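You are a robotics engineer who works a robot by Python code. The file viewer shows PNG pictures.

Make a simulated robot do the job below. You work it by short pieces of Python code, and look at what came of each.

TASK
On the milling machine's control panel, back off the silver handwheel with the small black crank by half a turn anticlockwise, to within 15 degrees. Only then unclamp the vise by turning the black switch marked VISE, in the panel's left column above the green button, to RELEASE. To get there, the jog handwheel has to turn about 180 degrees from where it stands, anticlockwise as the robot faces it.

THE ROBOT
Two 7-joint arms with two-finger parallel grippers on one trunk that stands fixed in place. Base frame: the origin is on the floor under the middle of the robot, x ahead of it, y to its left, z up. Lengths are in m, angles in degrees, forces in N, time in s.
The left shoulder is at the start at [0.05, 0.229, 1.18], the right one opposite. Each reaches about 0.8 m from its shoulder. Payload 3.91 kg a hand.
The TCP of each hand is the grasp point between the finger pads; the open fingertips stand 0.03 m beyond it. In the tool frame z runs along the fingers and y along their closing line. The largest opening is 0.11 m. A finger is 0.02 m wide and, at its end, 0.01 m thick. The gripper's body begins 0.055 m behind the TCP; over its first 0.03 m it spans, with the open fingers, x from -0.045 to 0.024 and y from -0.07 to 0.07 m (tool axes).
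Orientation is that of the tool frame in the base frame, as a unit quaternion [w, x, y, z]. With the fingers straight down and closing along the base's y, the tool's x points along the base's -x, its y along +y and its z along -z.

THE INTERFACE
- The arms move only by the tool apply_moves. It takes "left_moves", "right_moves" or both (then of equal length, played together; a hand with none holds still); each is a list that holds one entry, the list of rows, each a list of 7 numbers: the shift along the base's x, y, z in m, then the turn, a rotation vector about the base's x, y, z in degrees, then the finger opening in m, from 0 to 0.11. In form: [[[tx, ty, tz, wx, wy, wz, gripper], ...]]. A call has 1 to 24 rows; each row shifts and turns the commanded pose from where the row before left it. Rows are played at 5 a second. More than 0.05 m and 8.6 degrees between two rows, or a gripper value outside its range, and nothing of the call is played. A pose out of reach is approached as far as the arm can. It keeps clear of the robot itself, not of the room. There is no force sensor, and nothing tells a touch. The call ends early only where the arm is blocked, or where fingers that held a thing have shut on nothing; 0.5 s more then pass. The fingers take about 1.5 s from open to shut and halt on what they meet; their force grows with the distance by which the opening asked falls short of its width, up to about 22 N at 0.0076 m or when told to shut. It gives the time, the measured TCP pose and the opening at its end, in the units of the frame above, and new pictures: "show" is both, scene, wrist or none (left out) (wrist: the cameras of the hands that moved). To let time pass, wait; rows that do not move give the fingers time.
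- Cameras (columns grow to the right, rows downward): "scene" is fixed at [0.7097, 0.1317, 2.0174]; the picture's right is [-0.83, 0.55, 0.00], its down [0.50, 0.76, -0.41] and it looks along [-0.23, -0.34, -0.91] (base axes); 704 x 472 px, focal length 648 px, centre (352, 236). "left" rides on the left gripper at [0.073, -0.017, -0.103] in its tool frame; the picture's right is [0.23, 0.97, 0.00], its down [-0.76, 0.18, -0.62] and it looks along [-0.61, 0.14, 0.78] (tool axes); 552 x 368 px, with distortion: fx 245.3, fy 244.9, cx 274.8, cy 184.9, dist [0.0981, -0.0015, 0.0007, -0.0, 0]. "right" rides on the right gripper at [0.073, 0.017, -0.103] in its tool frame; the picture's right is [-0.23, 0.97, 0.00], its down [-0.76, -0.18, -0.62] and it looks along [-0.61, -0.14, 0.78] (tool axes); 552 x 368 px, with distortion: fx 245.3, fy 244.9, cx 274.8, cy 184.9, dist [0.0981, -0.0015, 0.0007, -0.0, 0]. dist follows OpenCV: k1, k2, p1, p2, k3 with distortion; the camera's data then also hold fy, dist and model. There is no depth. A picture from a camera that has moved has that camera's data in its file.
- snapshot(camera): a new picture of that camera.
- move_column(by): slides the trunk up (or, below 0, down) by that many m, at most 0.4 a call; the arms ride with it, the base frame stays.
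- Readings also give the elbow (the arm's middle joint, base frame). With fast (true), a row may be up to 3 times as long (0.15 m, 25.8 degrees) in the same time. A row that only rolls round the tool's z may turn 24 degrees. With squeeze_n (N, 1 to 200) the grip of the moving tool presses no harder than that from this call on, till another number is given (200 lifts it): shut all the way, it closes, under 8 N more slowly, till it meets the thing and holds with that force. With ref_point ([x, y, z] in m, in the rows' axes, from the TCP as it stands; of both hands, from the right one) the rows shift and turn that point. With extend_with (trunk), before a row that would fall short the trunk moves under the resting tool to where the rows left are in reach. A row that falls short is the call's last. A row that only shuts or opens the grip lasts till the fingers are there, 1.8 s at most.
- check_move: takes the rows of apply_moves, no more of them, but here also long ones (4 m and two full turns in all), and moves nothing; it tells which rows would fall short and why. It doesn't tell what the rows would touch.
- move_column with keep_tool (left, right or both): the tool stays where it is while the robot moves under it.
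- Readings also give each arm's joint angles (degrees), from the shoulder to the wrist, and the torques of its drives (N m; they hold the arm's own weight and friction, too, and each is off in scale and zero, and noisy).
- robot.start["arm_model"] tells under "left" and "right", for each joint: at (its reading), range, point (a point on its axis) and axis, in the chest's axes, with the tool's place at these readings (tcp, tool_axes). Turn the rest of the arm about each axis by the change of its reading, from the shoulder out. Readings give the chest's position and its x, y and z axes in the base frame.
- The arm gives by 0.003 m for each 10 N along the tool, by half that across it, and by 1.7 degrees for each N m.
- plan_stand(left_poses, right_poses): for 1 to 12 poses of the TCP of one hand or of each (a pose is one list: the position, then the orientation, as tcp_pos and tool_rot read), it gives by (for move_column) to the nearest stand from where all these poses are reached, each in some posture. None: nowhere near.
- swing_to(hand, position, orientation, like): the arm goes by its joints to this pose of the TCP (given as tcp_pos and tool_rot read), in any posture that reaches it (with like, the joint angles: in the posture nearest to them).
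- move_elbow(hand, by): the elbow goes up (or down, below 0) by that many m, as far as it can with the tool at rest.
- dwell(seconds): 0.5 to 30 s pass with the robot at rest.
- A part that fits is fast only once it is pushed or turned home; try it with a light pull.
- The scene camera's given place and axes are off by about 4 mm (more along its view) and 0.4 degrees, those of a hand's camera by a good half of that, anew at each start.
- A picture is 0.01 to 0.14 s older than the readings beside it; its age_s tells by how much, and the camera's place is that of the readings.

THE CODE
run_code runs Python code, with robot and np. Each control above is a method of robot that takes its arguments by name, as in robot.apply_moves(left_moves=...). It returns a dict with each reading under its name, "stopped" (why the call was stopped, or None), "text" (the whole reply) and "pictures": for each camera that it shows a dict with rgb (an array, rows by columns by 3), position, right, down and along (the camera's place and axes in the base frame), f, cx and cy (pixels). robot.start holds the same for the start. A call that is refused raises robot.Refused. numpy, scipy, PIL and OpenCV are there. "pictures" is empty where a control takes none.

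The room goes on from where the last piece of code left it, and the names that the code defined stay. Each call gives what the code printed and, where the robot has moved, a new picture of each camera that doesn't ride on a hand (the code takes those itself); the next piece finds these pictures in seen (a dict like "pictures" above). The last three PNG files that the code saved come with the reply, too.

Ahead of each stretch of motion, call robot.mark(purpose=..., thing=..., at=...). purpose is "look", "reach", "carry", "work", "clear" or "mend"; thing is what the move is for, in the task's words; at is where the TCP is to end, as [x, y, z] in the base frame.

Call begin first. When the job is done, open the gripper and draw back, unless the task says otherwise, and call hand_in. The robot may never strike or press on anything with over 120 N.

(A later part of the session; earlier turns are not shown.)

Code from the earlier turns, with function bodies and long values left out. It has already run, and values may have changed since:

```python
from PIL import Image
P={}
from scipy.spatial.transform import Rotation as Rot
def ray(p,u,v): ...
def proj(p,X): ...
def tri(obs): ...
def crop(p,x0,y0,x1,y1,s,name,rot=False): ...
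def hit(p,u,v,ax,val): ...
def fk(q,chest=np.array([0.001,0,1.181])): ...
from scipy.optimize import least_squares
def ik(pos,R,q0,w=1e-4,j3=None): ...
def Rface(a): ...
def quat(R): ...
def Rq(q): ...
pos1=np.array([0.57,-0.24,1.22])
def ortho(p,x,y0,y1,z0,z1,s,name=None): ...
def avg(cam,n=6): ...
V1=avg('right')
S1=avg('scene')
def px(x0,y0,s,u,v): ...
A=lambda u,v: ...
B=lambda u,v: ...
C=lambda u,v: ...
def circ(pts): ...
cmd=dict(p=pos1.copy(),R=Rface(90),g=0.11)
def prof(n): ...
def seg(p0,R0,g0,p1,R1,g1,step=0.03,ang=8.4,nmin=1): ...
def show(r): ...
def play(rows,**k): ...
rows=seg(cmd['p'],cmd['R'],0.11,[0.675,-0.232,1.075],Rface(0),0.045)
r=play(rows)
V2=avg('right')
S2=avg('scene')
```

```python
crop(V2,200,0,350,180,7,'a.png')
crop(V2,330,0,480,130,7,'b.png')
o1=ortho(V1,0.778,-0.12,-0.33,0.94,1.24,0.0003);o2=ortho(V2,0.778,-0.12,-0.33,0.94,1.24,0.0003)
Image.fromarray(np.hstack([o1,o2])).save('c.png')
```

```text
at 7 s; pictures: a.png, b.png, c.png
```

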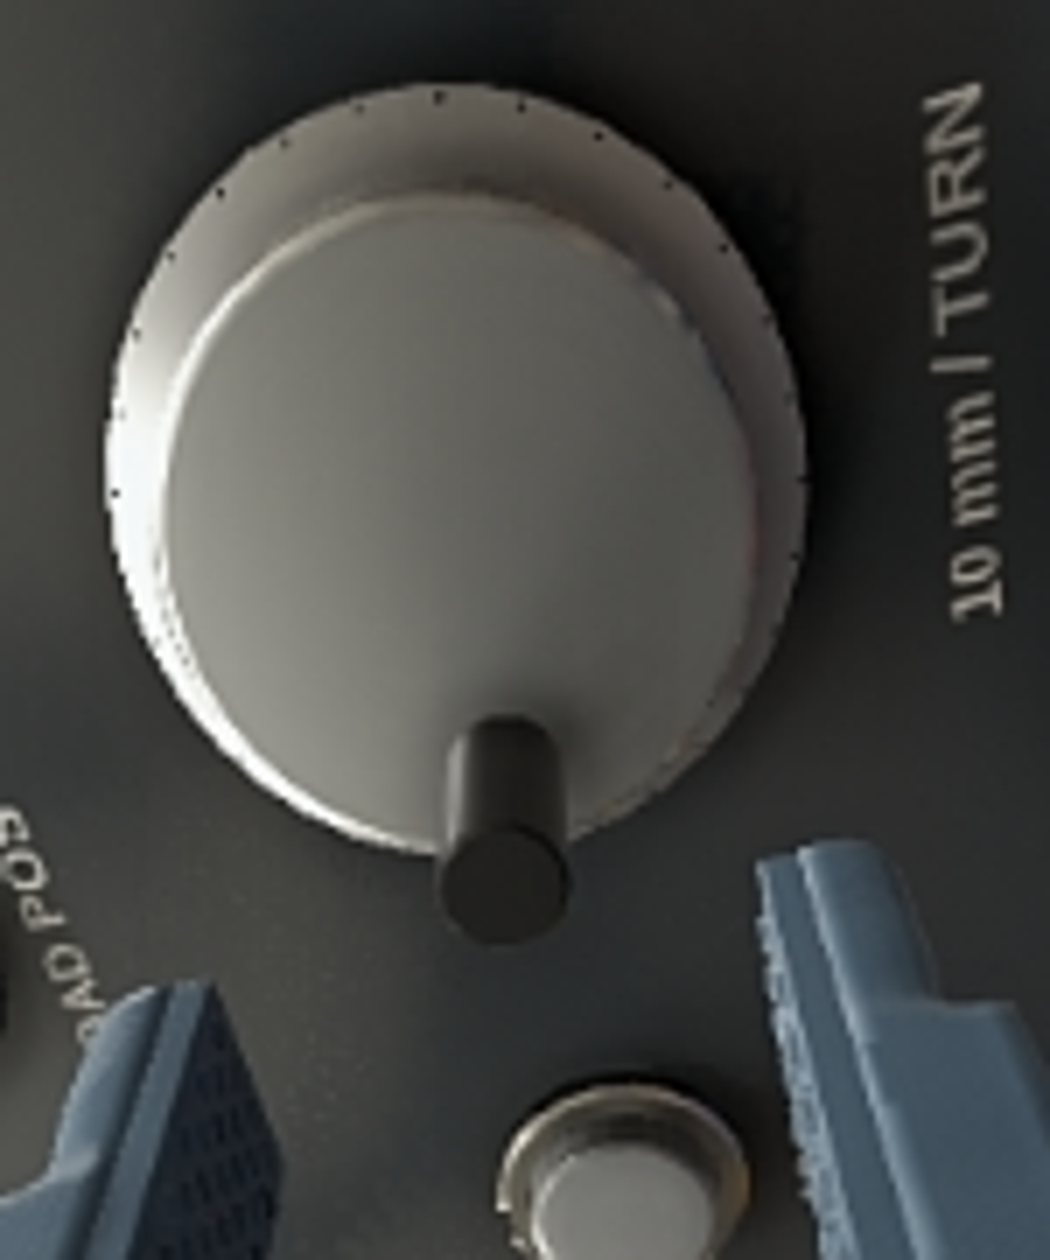

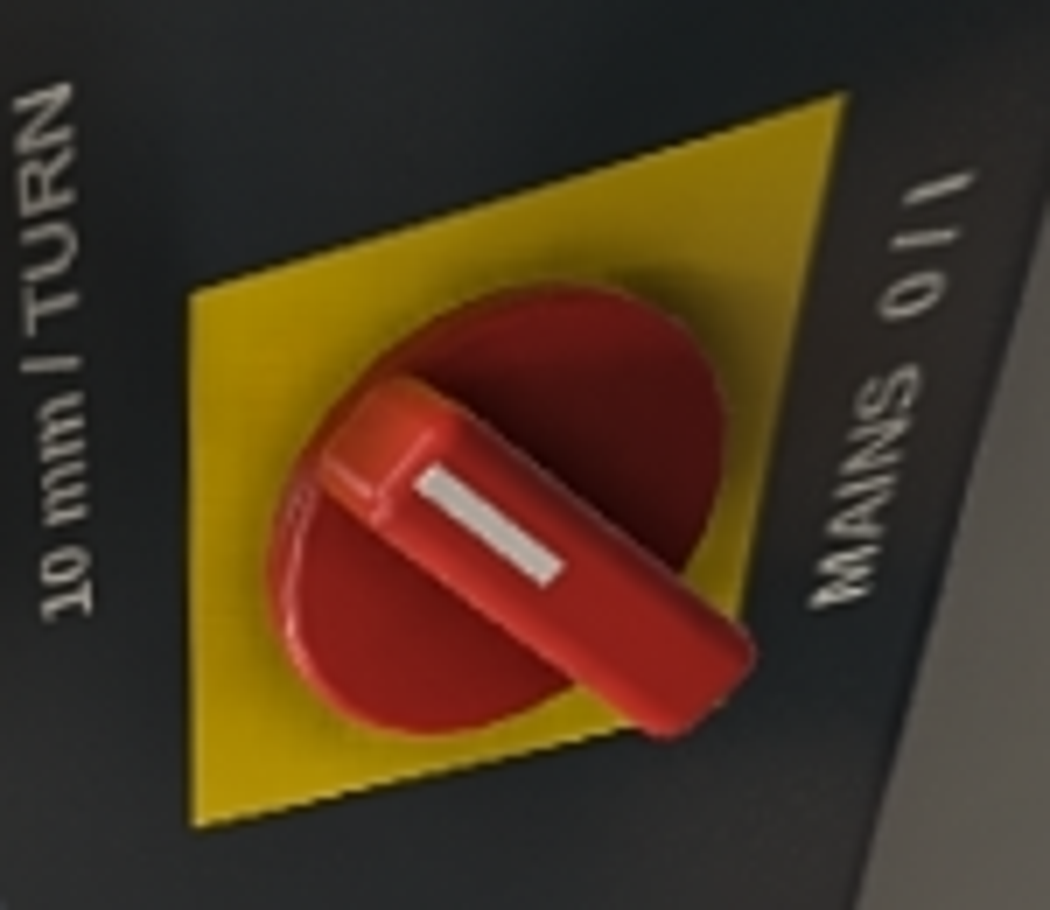

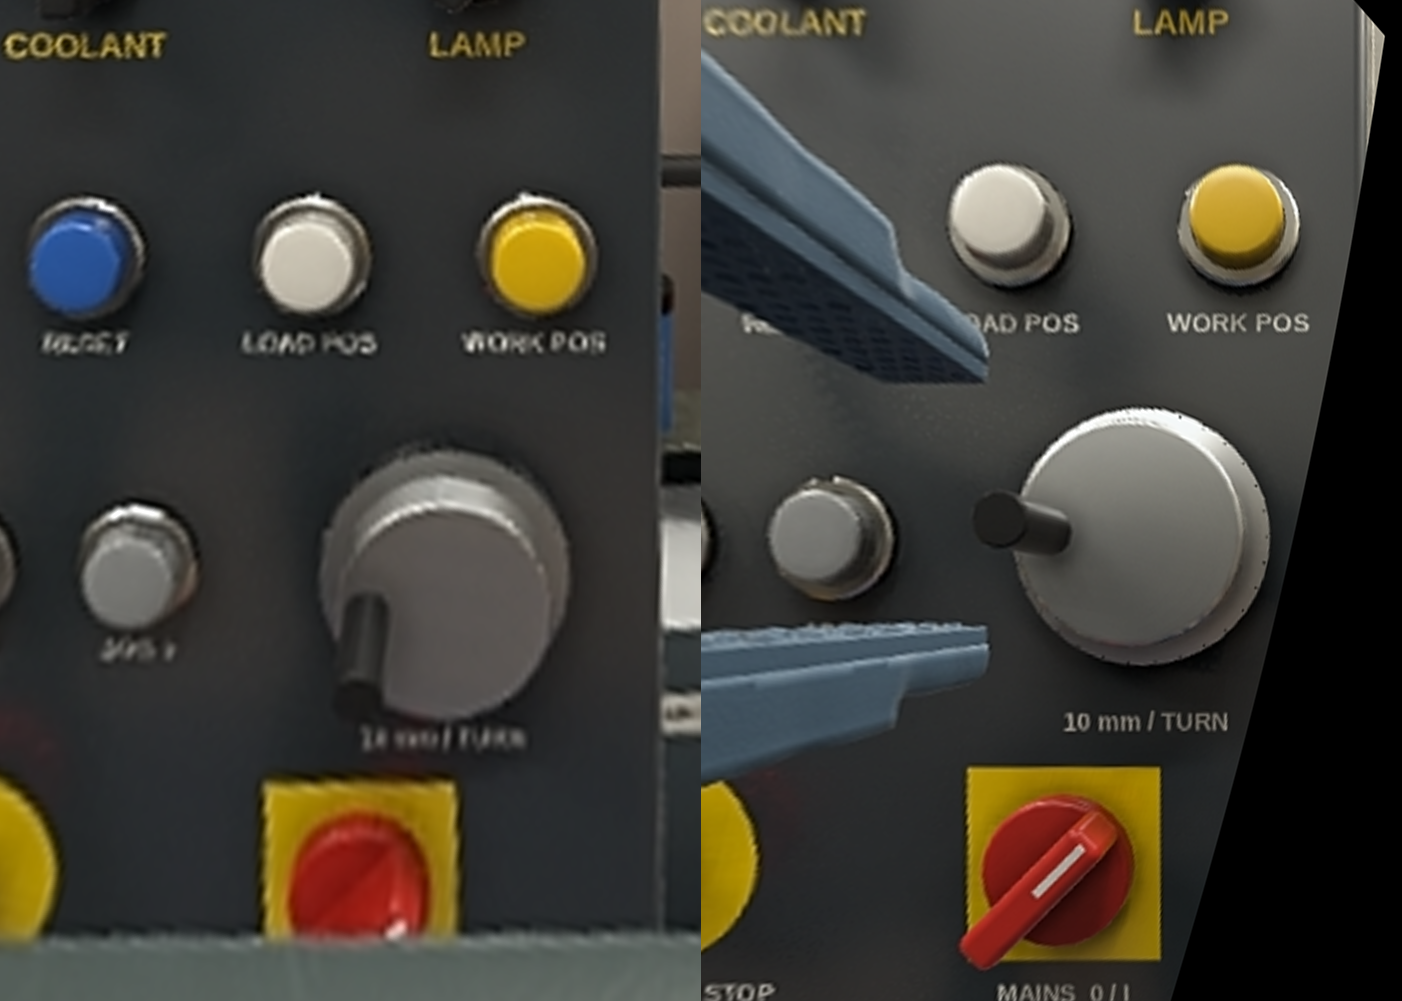

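```python
D=lambda u,v:(V2,*px(200,0,7,u,v));E=lambda u,v:(V2,*px(330,0,7,u,v))
def O(p,u,v): return (p,*proj(p,[0.778,-0.12-u*0.0003,1.24-v*0.0003])[0])
F={'tip':[A(280,637),D(505,885),C(388,408)],
 'foot':[A(270,480),D(504,768),C(402,505)],
 'c1':[A(118,795),E(193,829),C(518,346)],
 'c2':[A(518,730),E(190,296),C(262,386)],
 'c3':[E(848,92),C(236,230)],
 'lamp':[O(V1,477,45),O(V2,1181-701,22)],
 'cool':[O(V1,85,46),O(V2,785-701,22)],
 'work':[O(V1,534,343),O(V2,1238-701,322)],
 'turn':[O(V1,444,739),O(V2,1146-701,721)],
 'yel':[O(V1,538,267),O(V2,1236-701,211)],
 'wh':[O(V1,305,267),O(V2,997-701,211)]}
for k,o in F.items():print(k,*tri(o),tri(o[:2])[0])
def adj(p,d):
    M=np.stack([p['right'],p['down'],p['along']],1);q=dict(p)
    q['position']=p['position']+M@d[:3];M2=M@Rot.from_rotvec(d[3:6]).as_matrix()
    q['right'],q['down'],q['along']=M2.T;return q
def ba(F):
    ks=list(F);x0=np.concatenate([np.zeros(6)]+[tri(F[k])[0] for k in ks])
    def f(x):
        e=[x[:3]/0.002,x[3:6]/np.radians(0.25)]
        for i,k in enumerate(ks):
            for p,u,v in F[k]:e.append((proj(adj(p,x[:6]),x[6+3*i:9+3*i])[0]-[u,v])/0.5)
        return np.concatenate(e)
    s=least_squares(f,x0,x_scale=0.001);print('cam',s.x[:3],np.degrees(s.x[3:6]),'rms',np.std(s.fun[6:])*.5)
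    X={k:s.x[6+3*i:9+3*i] for i,k in enumerate(ks)}
    for k in ks:print(k,X[k])
    return s.x[:6],X
dc,X=ba(F)
rim2=[(163,520),(178,390),(240,285),(330,215),(440,195),(560,222),(660,292),(730,400),(757,520),(735,660),(660,780),(370,838),(280,778),(200,670)]
rim1=[(205,420),(250,325),(350,265),(480,245),(590,272),(665,345),(688,430),(650,535),(560,605),(420,638)]
for x in [0.742,0.745,0.748,0.751]:
  for d in [np.zeros(6),dc]:
    print(x,circ([hit(adj(V1,d),*A(u,v)[1:],0,x) for u,v in rim1])[:2],circ([hit(adj(V2,d),*D(u,v)[1:],0,x) for u,v in rim2])[:2],hit(adj(V2,d),*D(504,768)[1:],0,x))
for d in [np.zeros(6),dc]:
    print('finger tips',[hit(adj(V2,d),*D(u,v)[1:],0,0.7035) for u,v in [(212,982),(283,1160),(757,862)]])
crop(S2,180,270,290,350,9,'a.png')
```

```text
tip [ 0.7227 -0.2344  1.0771] [array([ 1.6, -0.7]), array([0.3, 0.6]), array([ 0.8, -0.3])] [ 0.7231 -0.2333  1.0769]
foot [ 0.7505 -0.2348  1.0776] [array([ 1.5, -0.2]), array([0.1, 0.4]), array([ 0.8, -0.1])] [ 0.7516 -0.2336  1.0774]
c1 [ 0.7733 -0.2016  1.0109] [array([ 1. , -0.8]), array([0.1, 0.4]), array([ 0.6, -0.4])] [ 0.7734 -0.2006  1.0104]
c2 [ 0.7725 -0.2586  1.0112] [array([ 1.2, -0.6]), array([ 0.1, -0. ]), array([ 0.7, -0.4])] [ 0.7723 -0.2576  1.0109]
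c3 [ 0.7732 -0.2597  0.9549] [array([-0.5, -1.5]), array([ 0.3, -0.2])] [ 0.7732 -0.2597  0.9549]
lamp [ 0.7719 -0.264   1.228 ] [array([ 0.9, -0.5]), array([1.4, 1.4])] [ 0.7719 -0.264   1.228 ]
cool [ 0.7717 -0.1488  1.228 ] [array([ 0.7, -0.6]), array([0.6, 0.8])] [ 0.7717 -0.1488  1.228 ]
work [ 0.7715 -0.2807  1.1405] [array([ 0.8, -0.3]), array([1.1, 1.6])] [ 0.7715 -0.2807  1.1405]
turn [ 0.7715 -0.2541  1.0245] [array([ 0.5, -0.3]), array([0.5, 1.4])] [ 0.7715 -0.2541  1.0245]
yel [ 0.7616 -0.2812  1.1671] [array([ 0.9, -0.3]), array([1.4, 1.8])] [ 0.7616 -0.2812  1.1671]
wh [ 0.7618 -0.215   1.1673] [array([ 0.8, -0.5]), array([0.9, 1.2])] [ 0.7618 -0.215   1.1673]
cam [ 0.0014  0.0001 -0.0001] [ 0.0928  0.0579 -0.0266] rms 0.09304551611585732
tip [ 0.7239 -0.2341  1.0758]
foot [ 0.7522 -0.2344  1.0762]
c1 [ 0.7747 -0.2012  1.009 ]
c2 [ 0.7739 -0.2583  1.0094]
c3 [ 0.7757 -0.2583  0.9515]
lamp [ 0.7731 -0.2647  1.2276]
cool [ 0.773  -0.149   1.2273]
work [ 0.7729 -0.2815  1.1398]
turn [ 0.7727 -0.2548  1.023 ]
yel [ 0.7629 -0.282   1.1665]
wh [ 0.763  -0.2155  1.1664]
0.742 (array([-0.2535,  1.0839]), np.float64(0.028431496281444892)) (array([-0.2579,  1.0762]), np.float64(0.0278497837280891)) [ 0.742  -0.2384  1.0767]
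0.742 (array([-0.2553,  1.0841]), np.float64(0.02839629350693445)) (array([-0.2577,  1.0746]), np.float64(0.02785045164150968)) [ 0.742  -0.2382  1.0751]
0.745 (array([-0.2534,  1.0816]), np.float64(0.02874132006946722)) (array([-0.2571,  1.0765]), np.float64(0.02834038473327422)) [ 0.745  -0.2372  1.077 ]
0.745 (array([-0.2553,  1.0818]), np.float64(0.028705592855750497)) (array([-0.2569,  1.0749]), np.float64(0.028340707568410402)) [ 0.745  -0.2371  1.0755]
0.748 (array([-0.2534,  1.0793]), np.float64(0.029051143857475425)) (array([-0.2563,  1.0768]), np.float64(0.028830985738461202)) [ 0.748  -0.2361  1.0773]
0.748 (array([-0.2552,  1.0795]), np.float64(0.029014892204550728)) (array([-0.2561,  1.0753]), np.float64(0.02883096349529603)) [ 0.748  -0.236   1.0758]
0.751 (array([-0.2534,  1.077 ]), np.float64(0.029360967645522894)) (array([-0.2555,  1.0771]), np.float64(0.029321586743634817)) [ 0.751  -0.235   1.0777]
0.751 (array([-0.2552,  1.0772]), np.float64(0.029324191553403788)) (array([-0.2553,  1.0756]), np.float64(0.029321219422201398)) [ 0.751  -0.2348  1.0761]
finger tips [array([ 0.7035, -0.2406,  1.1013]), array([ 0.7035, -0.2218,  1.1012]), array([ 0.7035, -0.2409,  1.0545])]
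finger tips [array([ 0.7035, -0.2403,  1.0997]), array([ 0.7035, -0.2216,  1.0996]), array([ 0.7035, -0.2407,  1.0529])]
at 7 s; pictures: a.png
```

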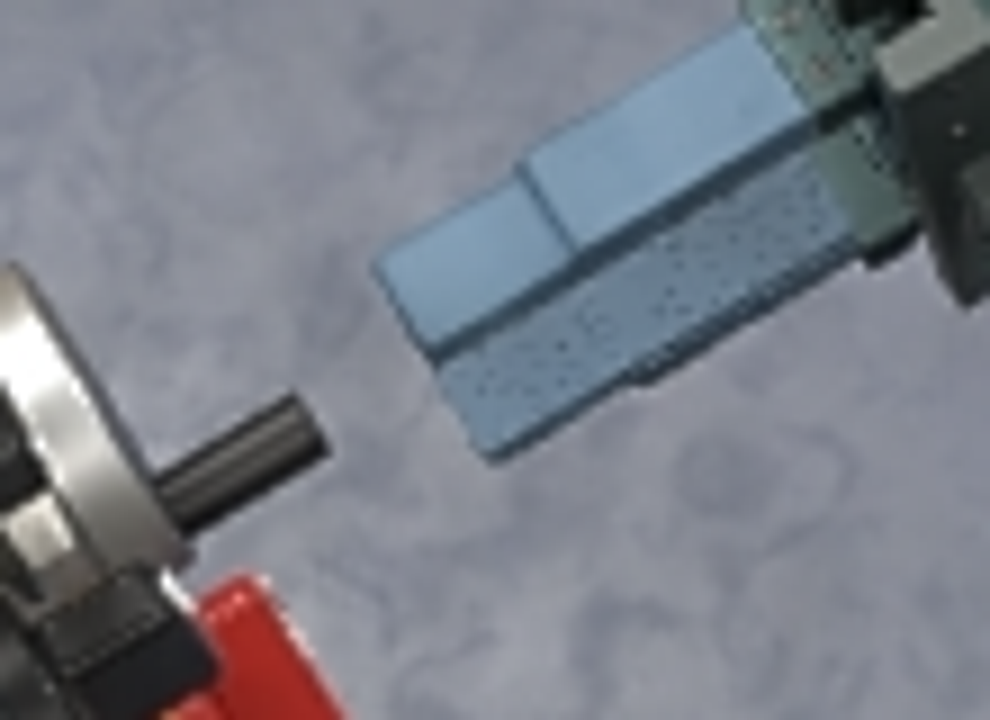

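```python
WC=np.array([0.7165,-0.2551,1.0760]);G=np.array([0.7165,-0.2343,1.0761])
cur=np.array(r['right_tcp_pos'])
def arc(p,c,deg,g,ang=8.4):
    n=1
    while prof(n).max()*abs(deg)>ang:n+=1
    rows=[];p=np.array(p)
    for w in prof(n):
        p2=c+Rot.from_rotvec([np.radians(deg*w),0,0]).apply(p-c)
        rows.append([*map(float,p2-p),float(deg*w),0.,0.,g]);p=p2
    return rows
for a in [0,-15]:
    ap=seg(cur,Rface(0),0.045,G,Rface(a),0.028,step=0.012)
    ar=arc(G,WC,-180,0.,ang=13)
    print(a,len(ap),len(ar),robot.check_move(right_moves=[ap+ar])['text'])
```

```text
0 5 15 every row is in reach
-15 5 15 every row is in reach
at 7 s; pictures: scene
```

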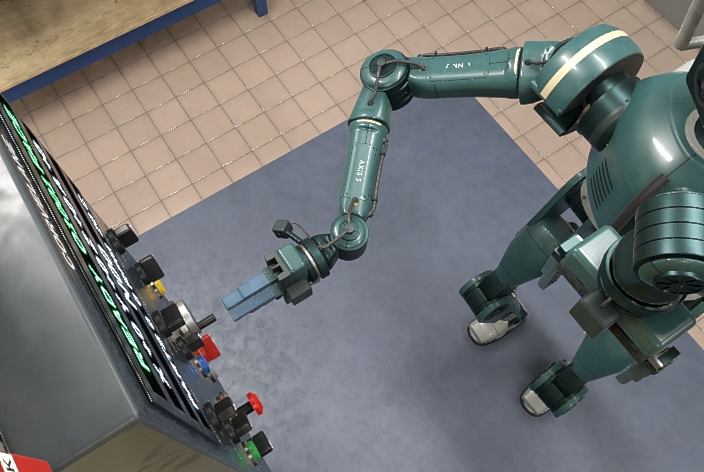

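```python
robot.mark(purpose="reach",thing="silver handwheel's black crank",at=G.tolist())
rows=seg(cur,Rface(0),0.045,G,Rface(-12),0.028,step=0.012)+[[0,0,0,0,0,0,0.0]]
r=play(rows)
V3=avg('right');S3=avg('scene')
crop(V3,150,40,400,260,4,'a.png');crop(S3,160,270,270,350,9,'b.png')
```

```text
stopped None t 9.1
right_tcp_pos [0.7176, -0.2342, 1.0754]
right_tool_rot [0.55, -0.446, 0.549, -0.444]
right_opening 0.0125
right_joint angles [67.8, 39.4, -74.5, 81.0, -19.1, -39.3, 14.7]
right_joint torques [21.94, 3.11, 7.82, 0.85, -0.9, -0.27, 0.05]
right_elbow [0.2857, -0.4108, 1.0908]
chest position [-0.0001, 0.0007, 1.1803]
a -11.997126299247041 z [ 1.      0.0031 -0.0007]
at 9 s; pictures: scene, a.png, b.png
```

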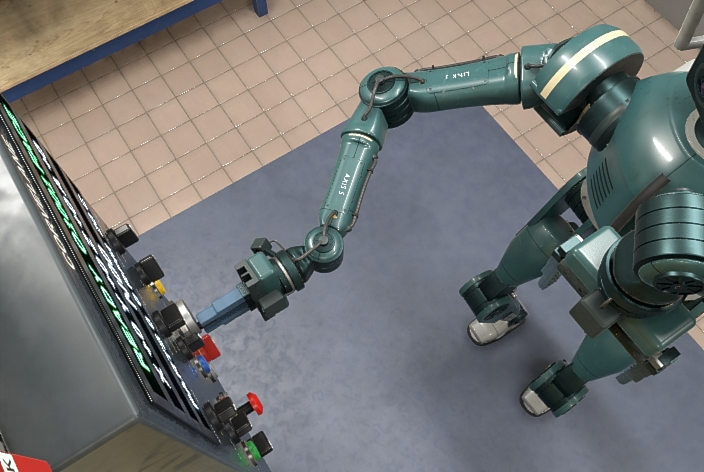

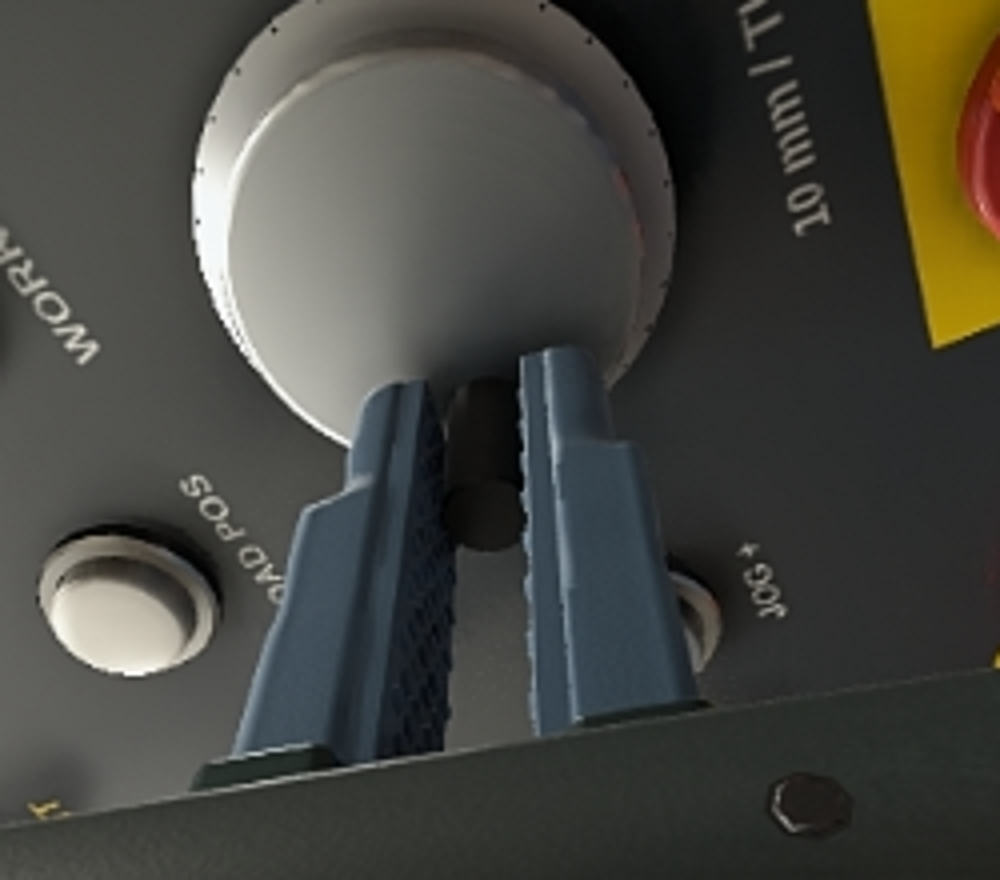

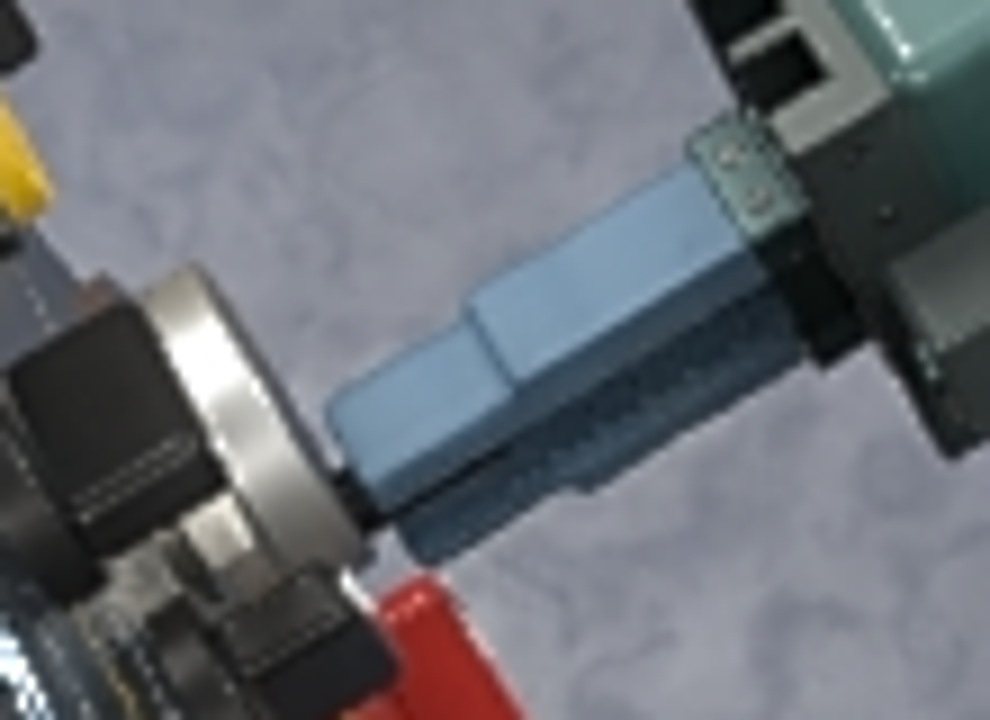

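```python
rows=arc(G,WC,-180,0.)
print(len(rows),np.round(rows[1],4))
ck=robot.check_move(right_moves=[rows])['text'];print(ck)
assert 'every row' in ck
robot.mark(purpose="work",thing="silver handwheel, half a turn anticlockwise",at=(2*WC-G).tolist())
r=play(rows)
V4=avg('right');S4=avg('scene')
crop(V4,0,0,552,368,2,'a.png');crop(V4,150,40,400,260,4,'b.png')
ortho(S4,0.776,0.05,-0.36,1.3,1.75,0.0006,'c.png');
```

```text
23 [ 0.     -0.0004 -0.0029 -8.1818  0.      0.      0.    ]
every row is in reach
stopped None t 14.1
right_tcp_pos [0.7183, -0.275, 1.0749]
right_tool_rot [0.447, 0.548, 0.446, 0.548]
right_opening 0.0124
right_joint angles [98.1, 40.4, -123.1, 80.4, -20.0, -42.9, -128.0]
right_joint torques [22.61, 1.32, 6.58, -1.32, -0.58, -0.83, 0.06]
right_elbow [0.2972, -0.4172, 1.2043]
chest position [-0.0, 0.0009, 1.1799]
a 168.34496056571024 z [ 1.     -0.0011  0.0009]
at 14 s; pictures: scene, a.png, b.png, c.png
```

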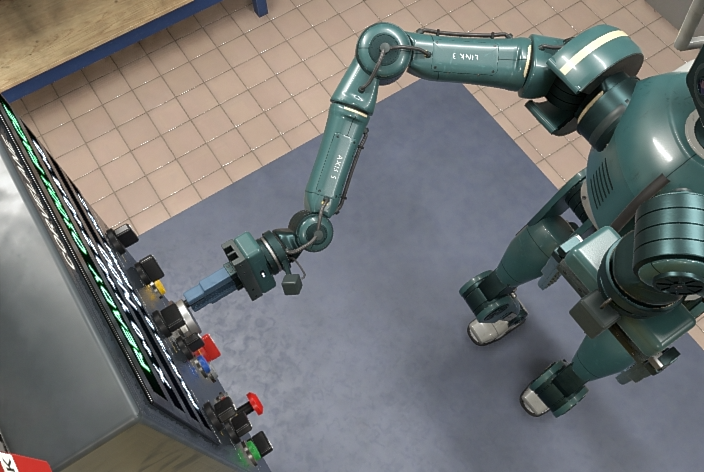

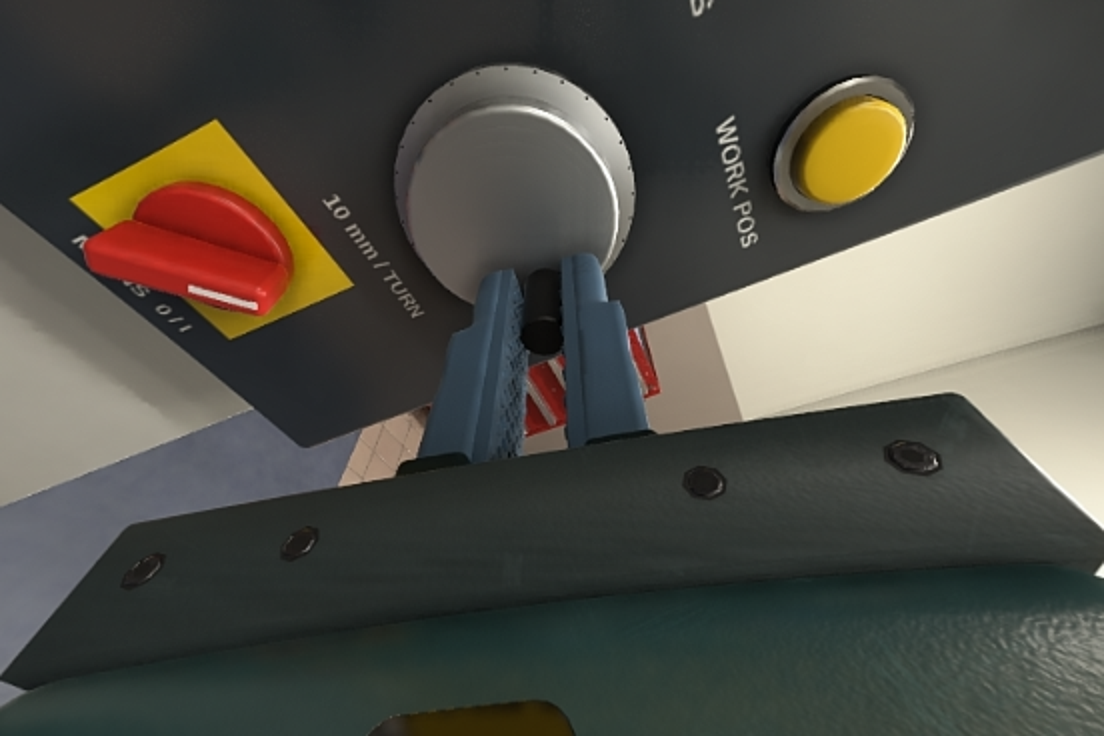

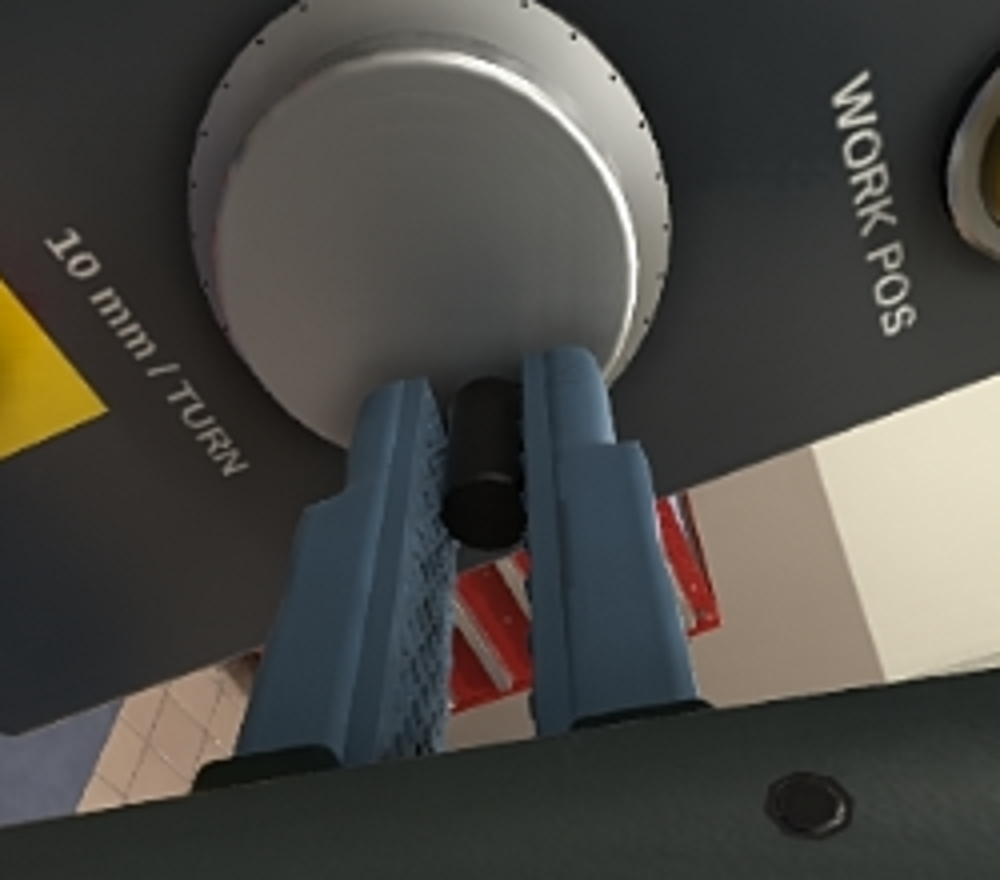

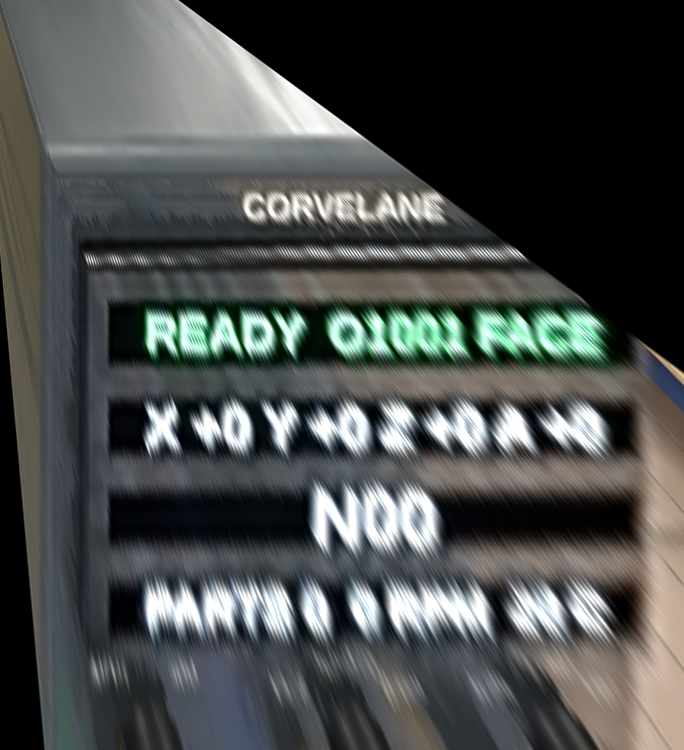

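```python
H=lambda u,v:px(150,40,4,u,v)
def wheel_angle(V,rim,foot,tip):
    V=adj(V,dc);c,rr,sd=circ([hit(V,u,v,0,0.752) for u,v in rim])
    out=[]
    for pt,x in [(foot,0.752),(tip,0.724)]:
        f=hit(V,*pt,0,x)[1:]-c;out.append((round(np.degrees(np.arctan2(f[1],-f[0])),1),round(np.linalg.norm(f),4)))
    print(c,round(rr,4),round(sd,5),out)
wheel_angle(V2,[D(*p)[1:] for p in rim2],D(504,768)[1:],D(505,885)[1:])
wheel_angle(V4,[H(*p) for p in [(220,260),(240,160),(310,80),(420,54),(520,80),(600,165),(635,270),(622,350),(300,418),(245,350)]],H(488,410),H(485,512))
crop(V1,25,30,135,115,9,'a.png')
ortho(adj(V1,dc),0.773,0.03,-0.10,1.19,1.30,0.00015,'b.png')
crop(S4,200,385,280,465,12,'c.png')
```

```text
[-0.2551  1.0757] 0.0295 0.00038 [(np.float64(178.5), np.float64(0.0206)), (np.float64(179.6), np.float64(0.0209))]
[-0.2541  1.0754] 0.0294 0.00027 [(np.float64(-1.3), np.float64(0.0207)), (np.float64(-1.6), np.float64(0.0208))]
at 14 s; pictures: a.png, b.png, c.png
```

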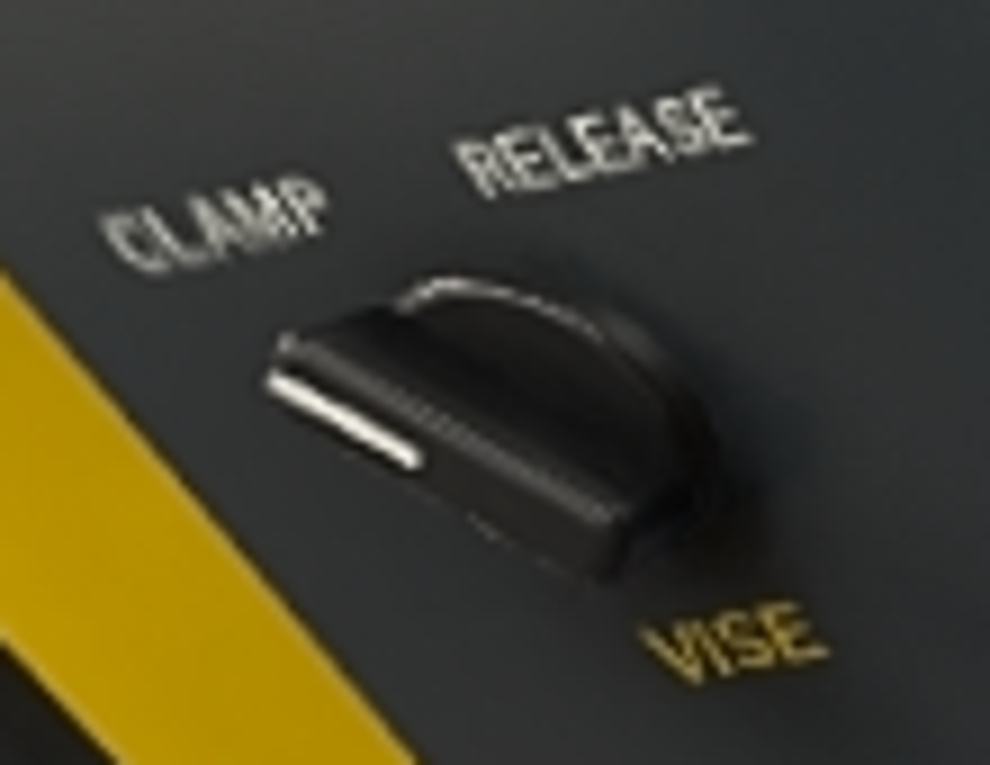

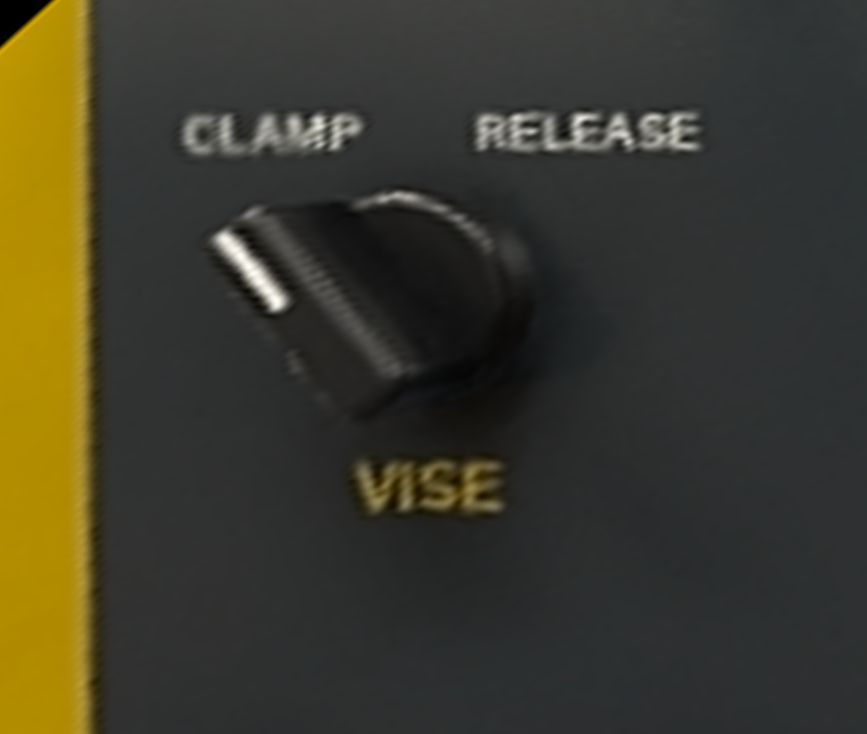

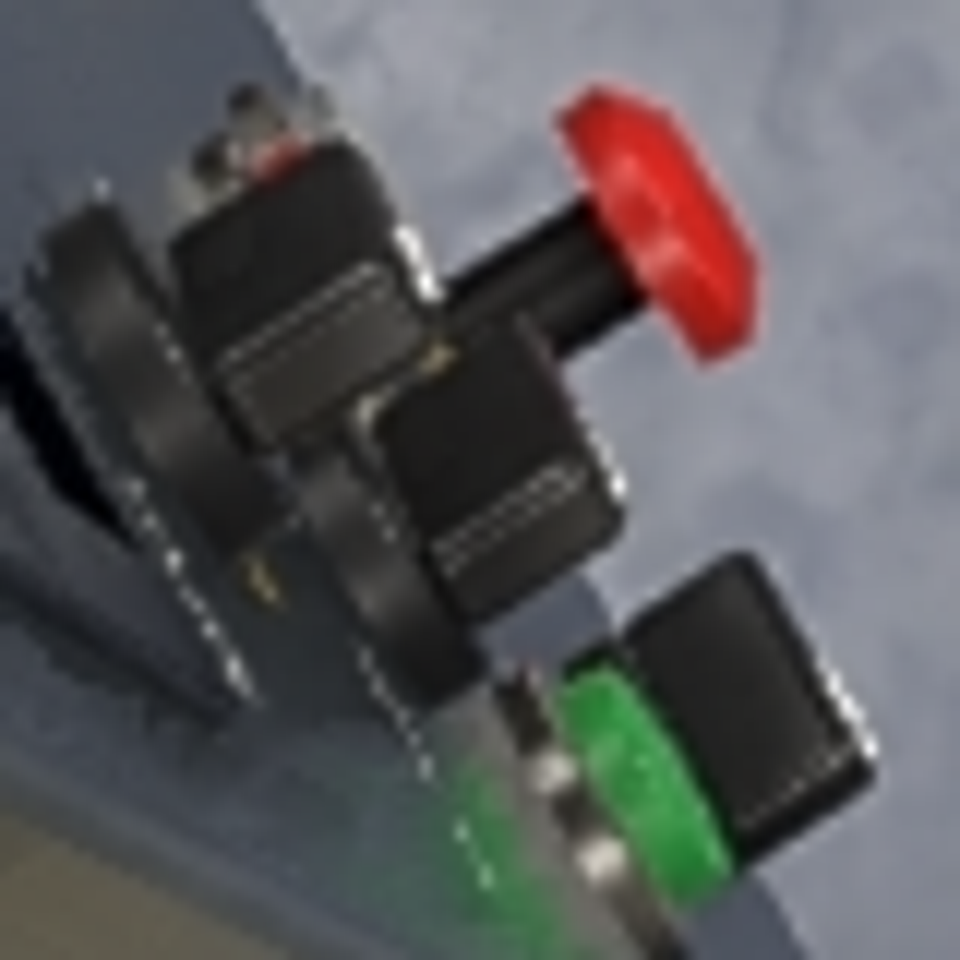

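```python
cur=np.array(r['right_tcp_pos']);back=cur+[-0.045,0,0]
robot.mark(purpose="clear",thing="silver handwheel's black crank",at=back.tolist())
rows=[[0,0,0,0,0,0,0.035]]+seg(cur,cmd['R'],0.035,back,cmd['R'],0.045,step=0.016)
r=play(rows)
V5=avg('right')
crop(V5,200,0,350,180,7,'a.png')
print('door handle',tri([(V1,113,208),(P['left'],235,215)]))
```

```text
stopped None t 15.6
right_tcp_pos [0.6729, -0.276, 1.075]
right_tool_rot [0.445, 0.549, 0.444, 0.551]
right_opening 0.0454
right_joint angles [100.0, 47.1, -124.0, 93.4, -20.2, -49.4, -131.3]
right_joint torques [19.31, -1.17, 7.31, -1.0, -0.82, -0.51, 0.13]
right_elbow [0.2717, -0.4424, 1.2103]
chest position [-0.0002, 0.0006, 1.1798]
a 167.88913464681005 z [1.     0.0007 0.0031]
door handle (array([0.7881, 0.0871, 1.055 ]), [array([-0.1,  0.6]), array([-0.1,  0.4])])
at 16 s; pictures: scene, a.png
```

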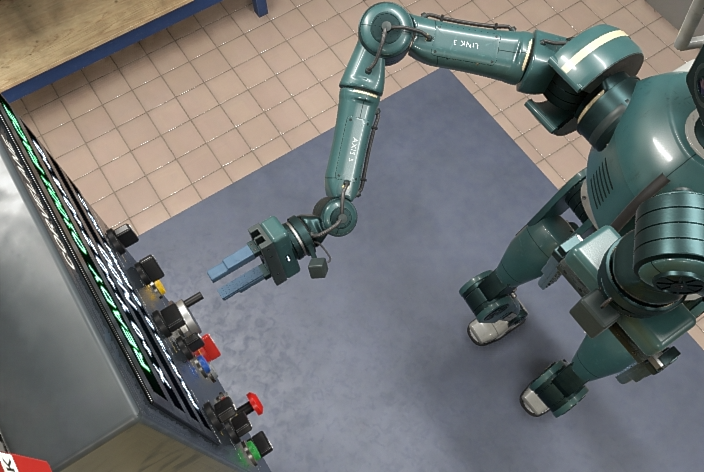

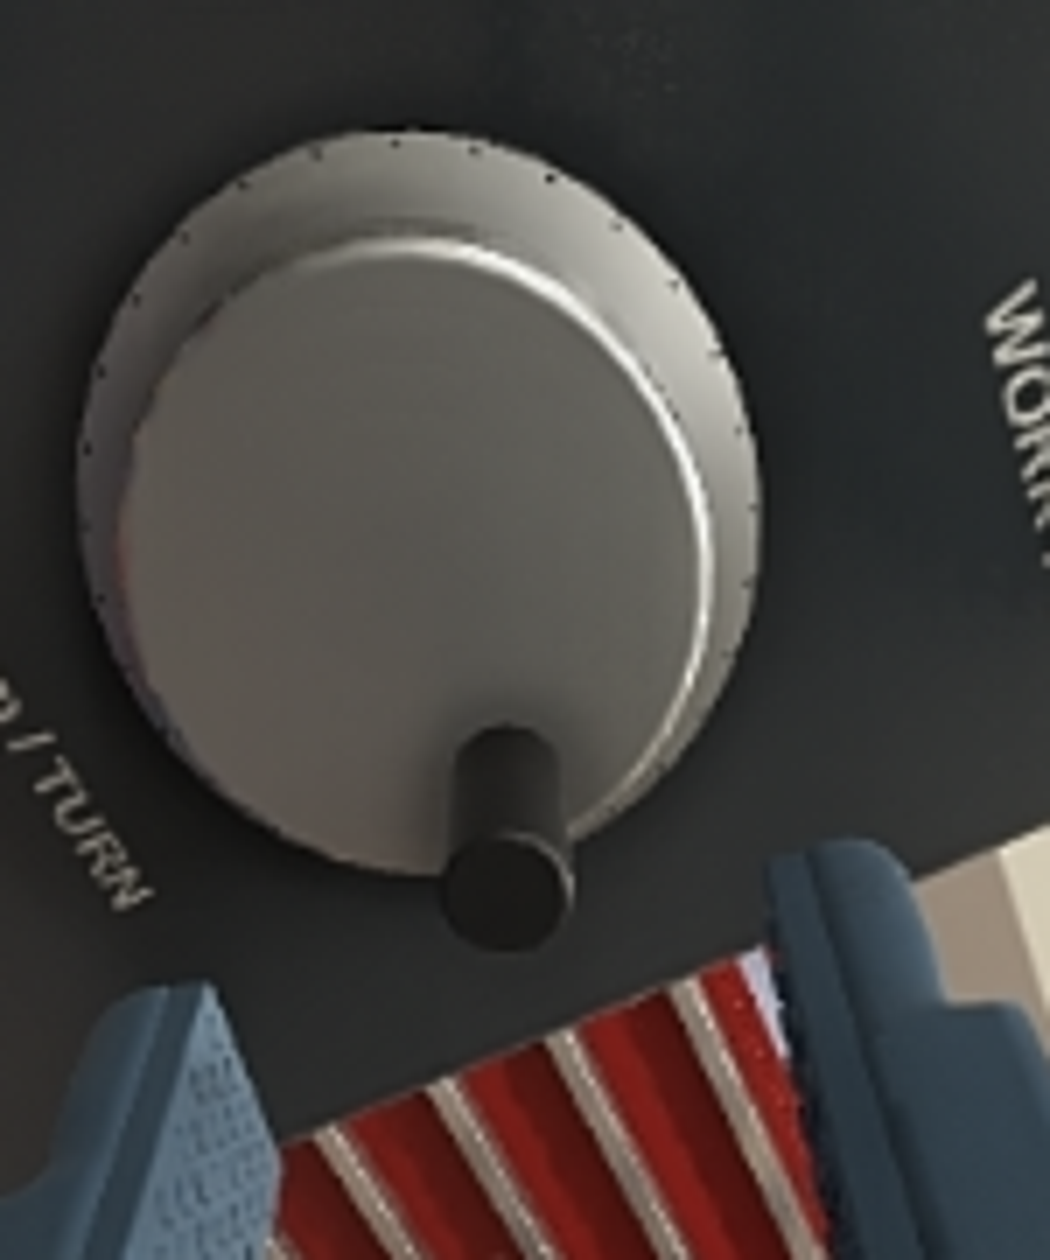

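```python
Dp=lambda u,v:px(200,0,7,u,v)
wheel_angle(V5,[Dp(*p) for p in [(120,550),(140,425),(215,312),(320,252),(430,243),(550,288),(650,390),(703,530),(695,670),(640,775),(400,873),(270,830),(170,730)]],Dp(507,778),Dp(507,892))
cur=np.array(r['right_tcp_pos'])
pre=np.array([0.692,-0.0345,1.2565])
rows=seg(cur,cmd['R'],0.045,pre,Rface(130),0.045,step=0.035)
ck=robot.check_move(right_moves=[rows+[[0.04,0,0,0,0,0,0.03],[0,0,0,80,0,0,0.03]]])['text'];print(len(rows),ck)
assert 'every row' in ck
robot.mark(purpose="reach",thing="black VISE switch",at=[0.731,-0.0345,1.2565])
r=play(rows)
V6=avg('right');S6=avg('scene')
crop(V6,0,0,552,368,2,'a.png');crop(V6,200,40,350,190,7,'b.png')
ortho(adj(V6,dc),0.773,0.03,-0.10,1.19,1.30,0.00015,'c.png');
```

```text
[-0.254   1.0751] 0.0297 0.00018 [(np.float64(1.4), np.float64(0.0206)), (np.float64(1.6), np.float64(0.0207))]
10 every row is in reach
stopped None t 17.9
right_tcp_pos [0.6928, -0.0343, 1.2588]
right_tool_rot [0.244, 0.666, 0.241, 0.663]
right_opening 0.0454
right_joint angles [108.0, 14.3, -102.3, 78.0, 17.0, -61.6, -126.2]
right_joint torques [22.72, 1.77, 6.81, -1.19, -1.18, -0.06, 0.05]
right_elbow [0.3413, -0.2866, 1.2711]
chest position [-0.0002, 0.0007, 1.1802]
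a 130.0973025808697 z [ 1.     -0.0054 -0.0025]
at 18 s; pictures: scene, a.png, b.png, c.png
```

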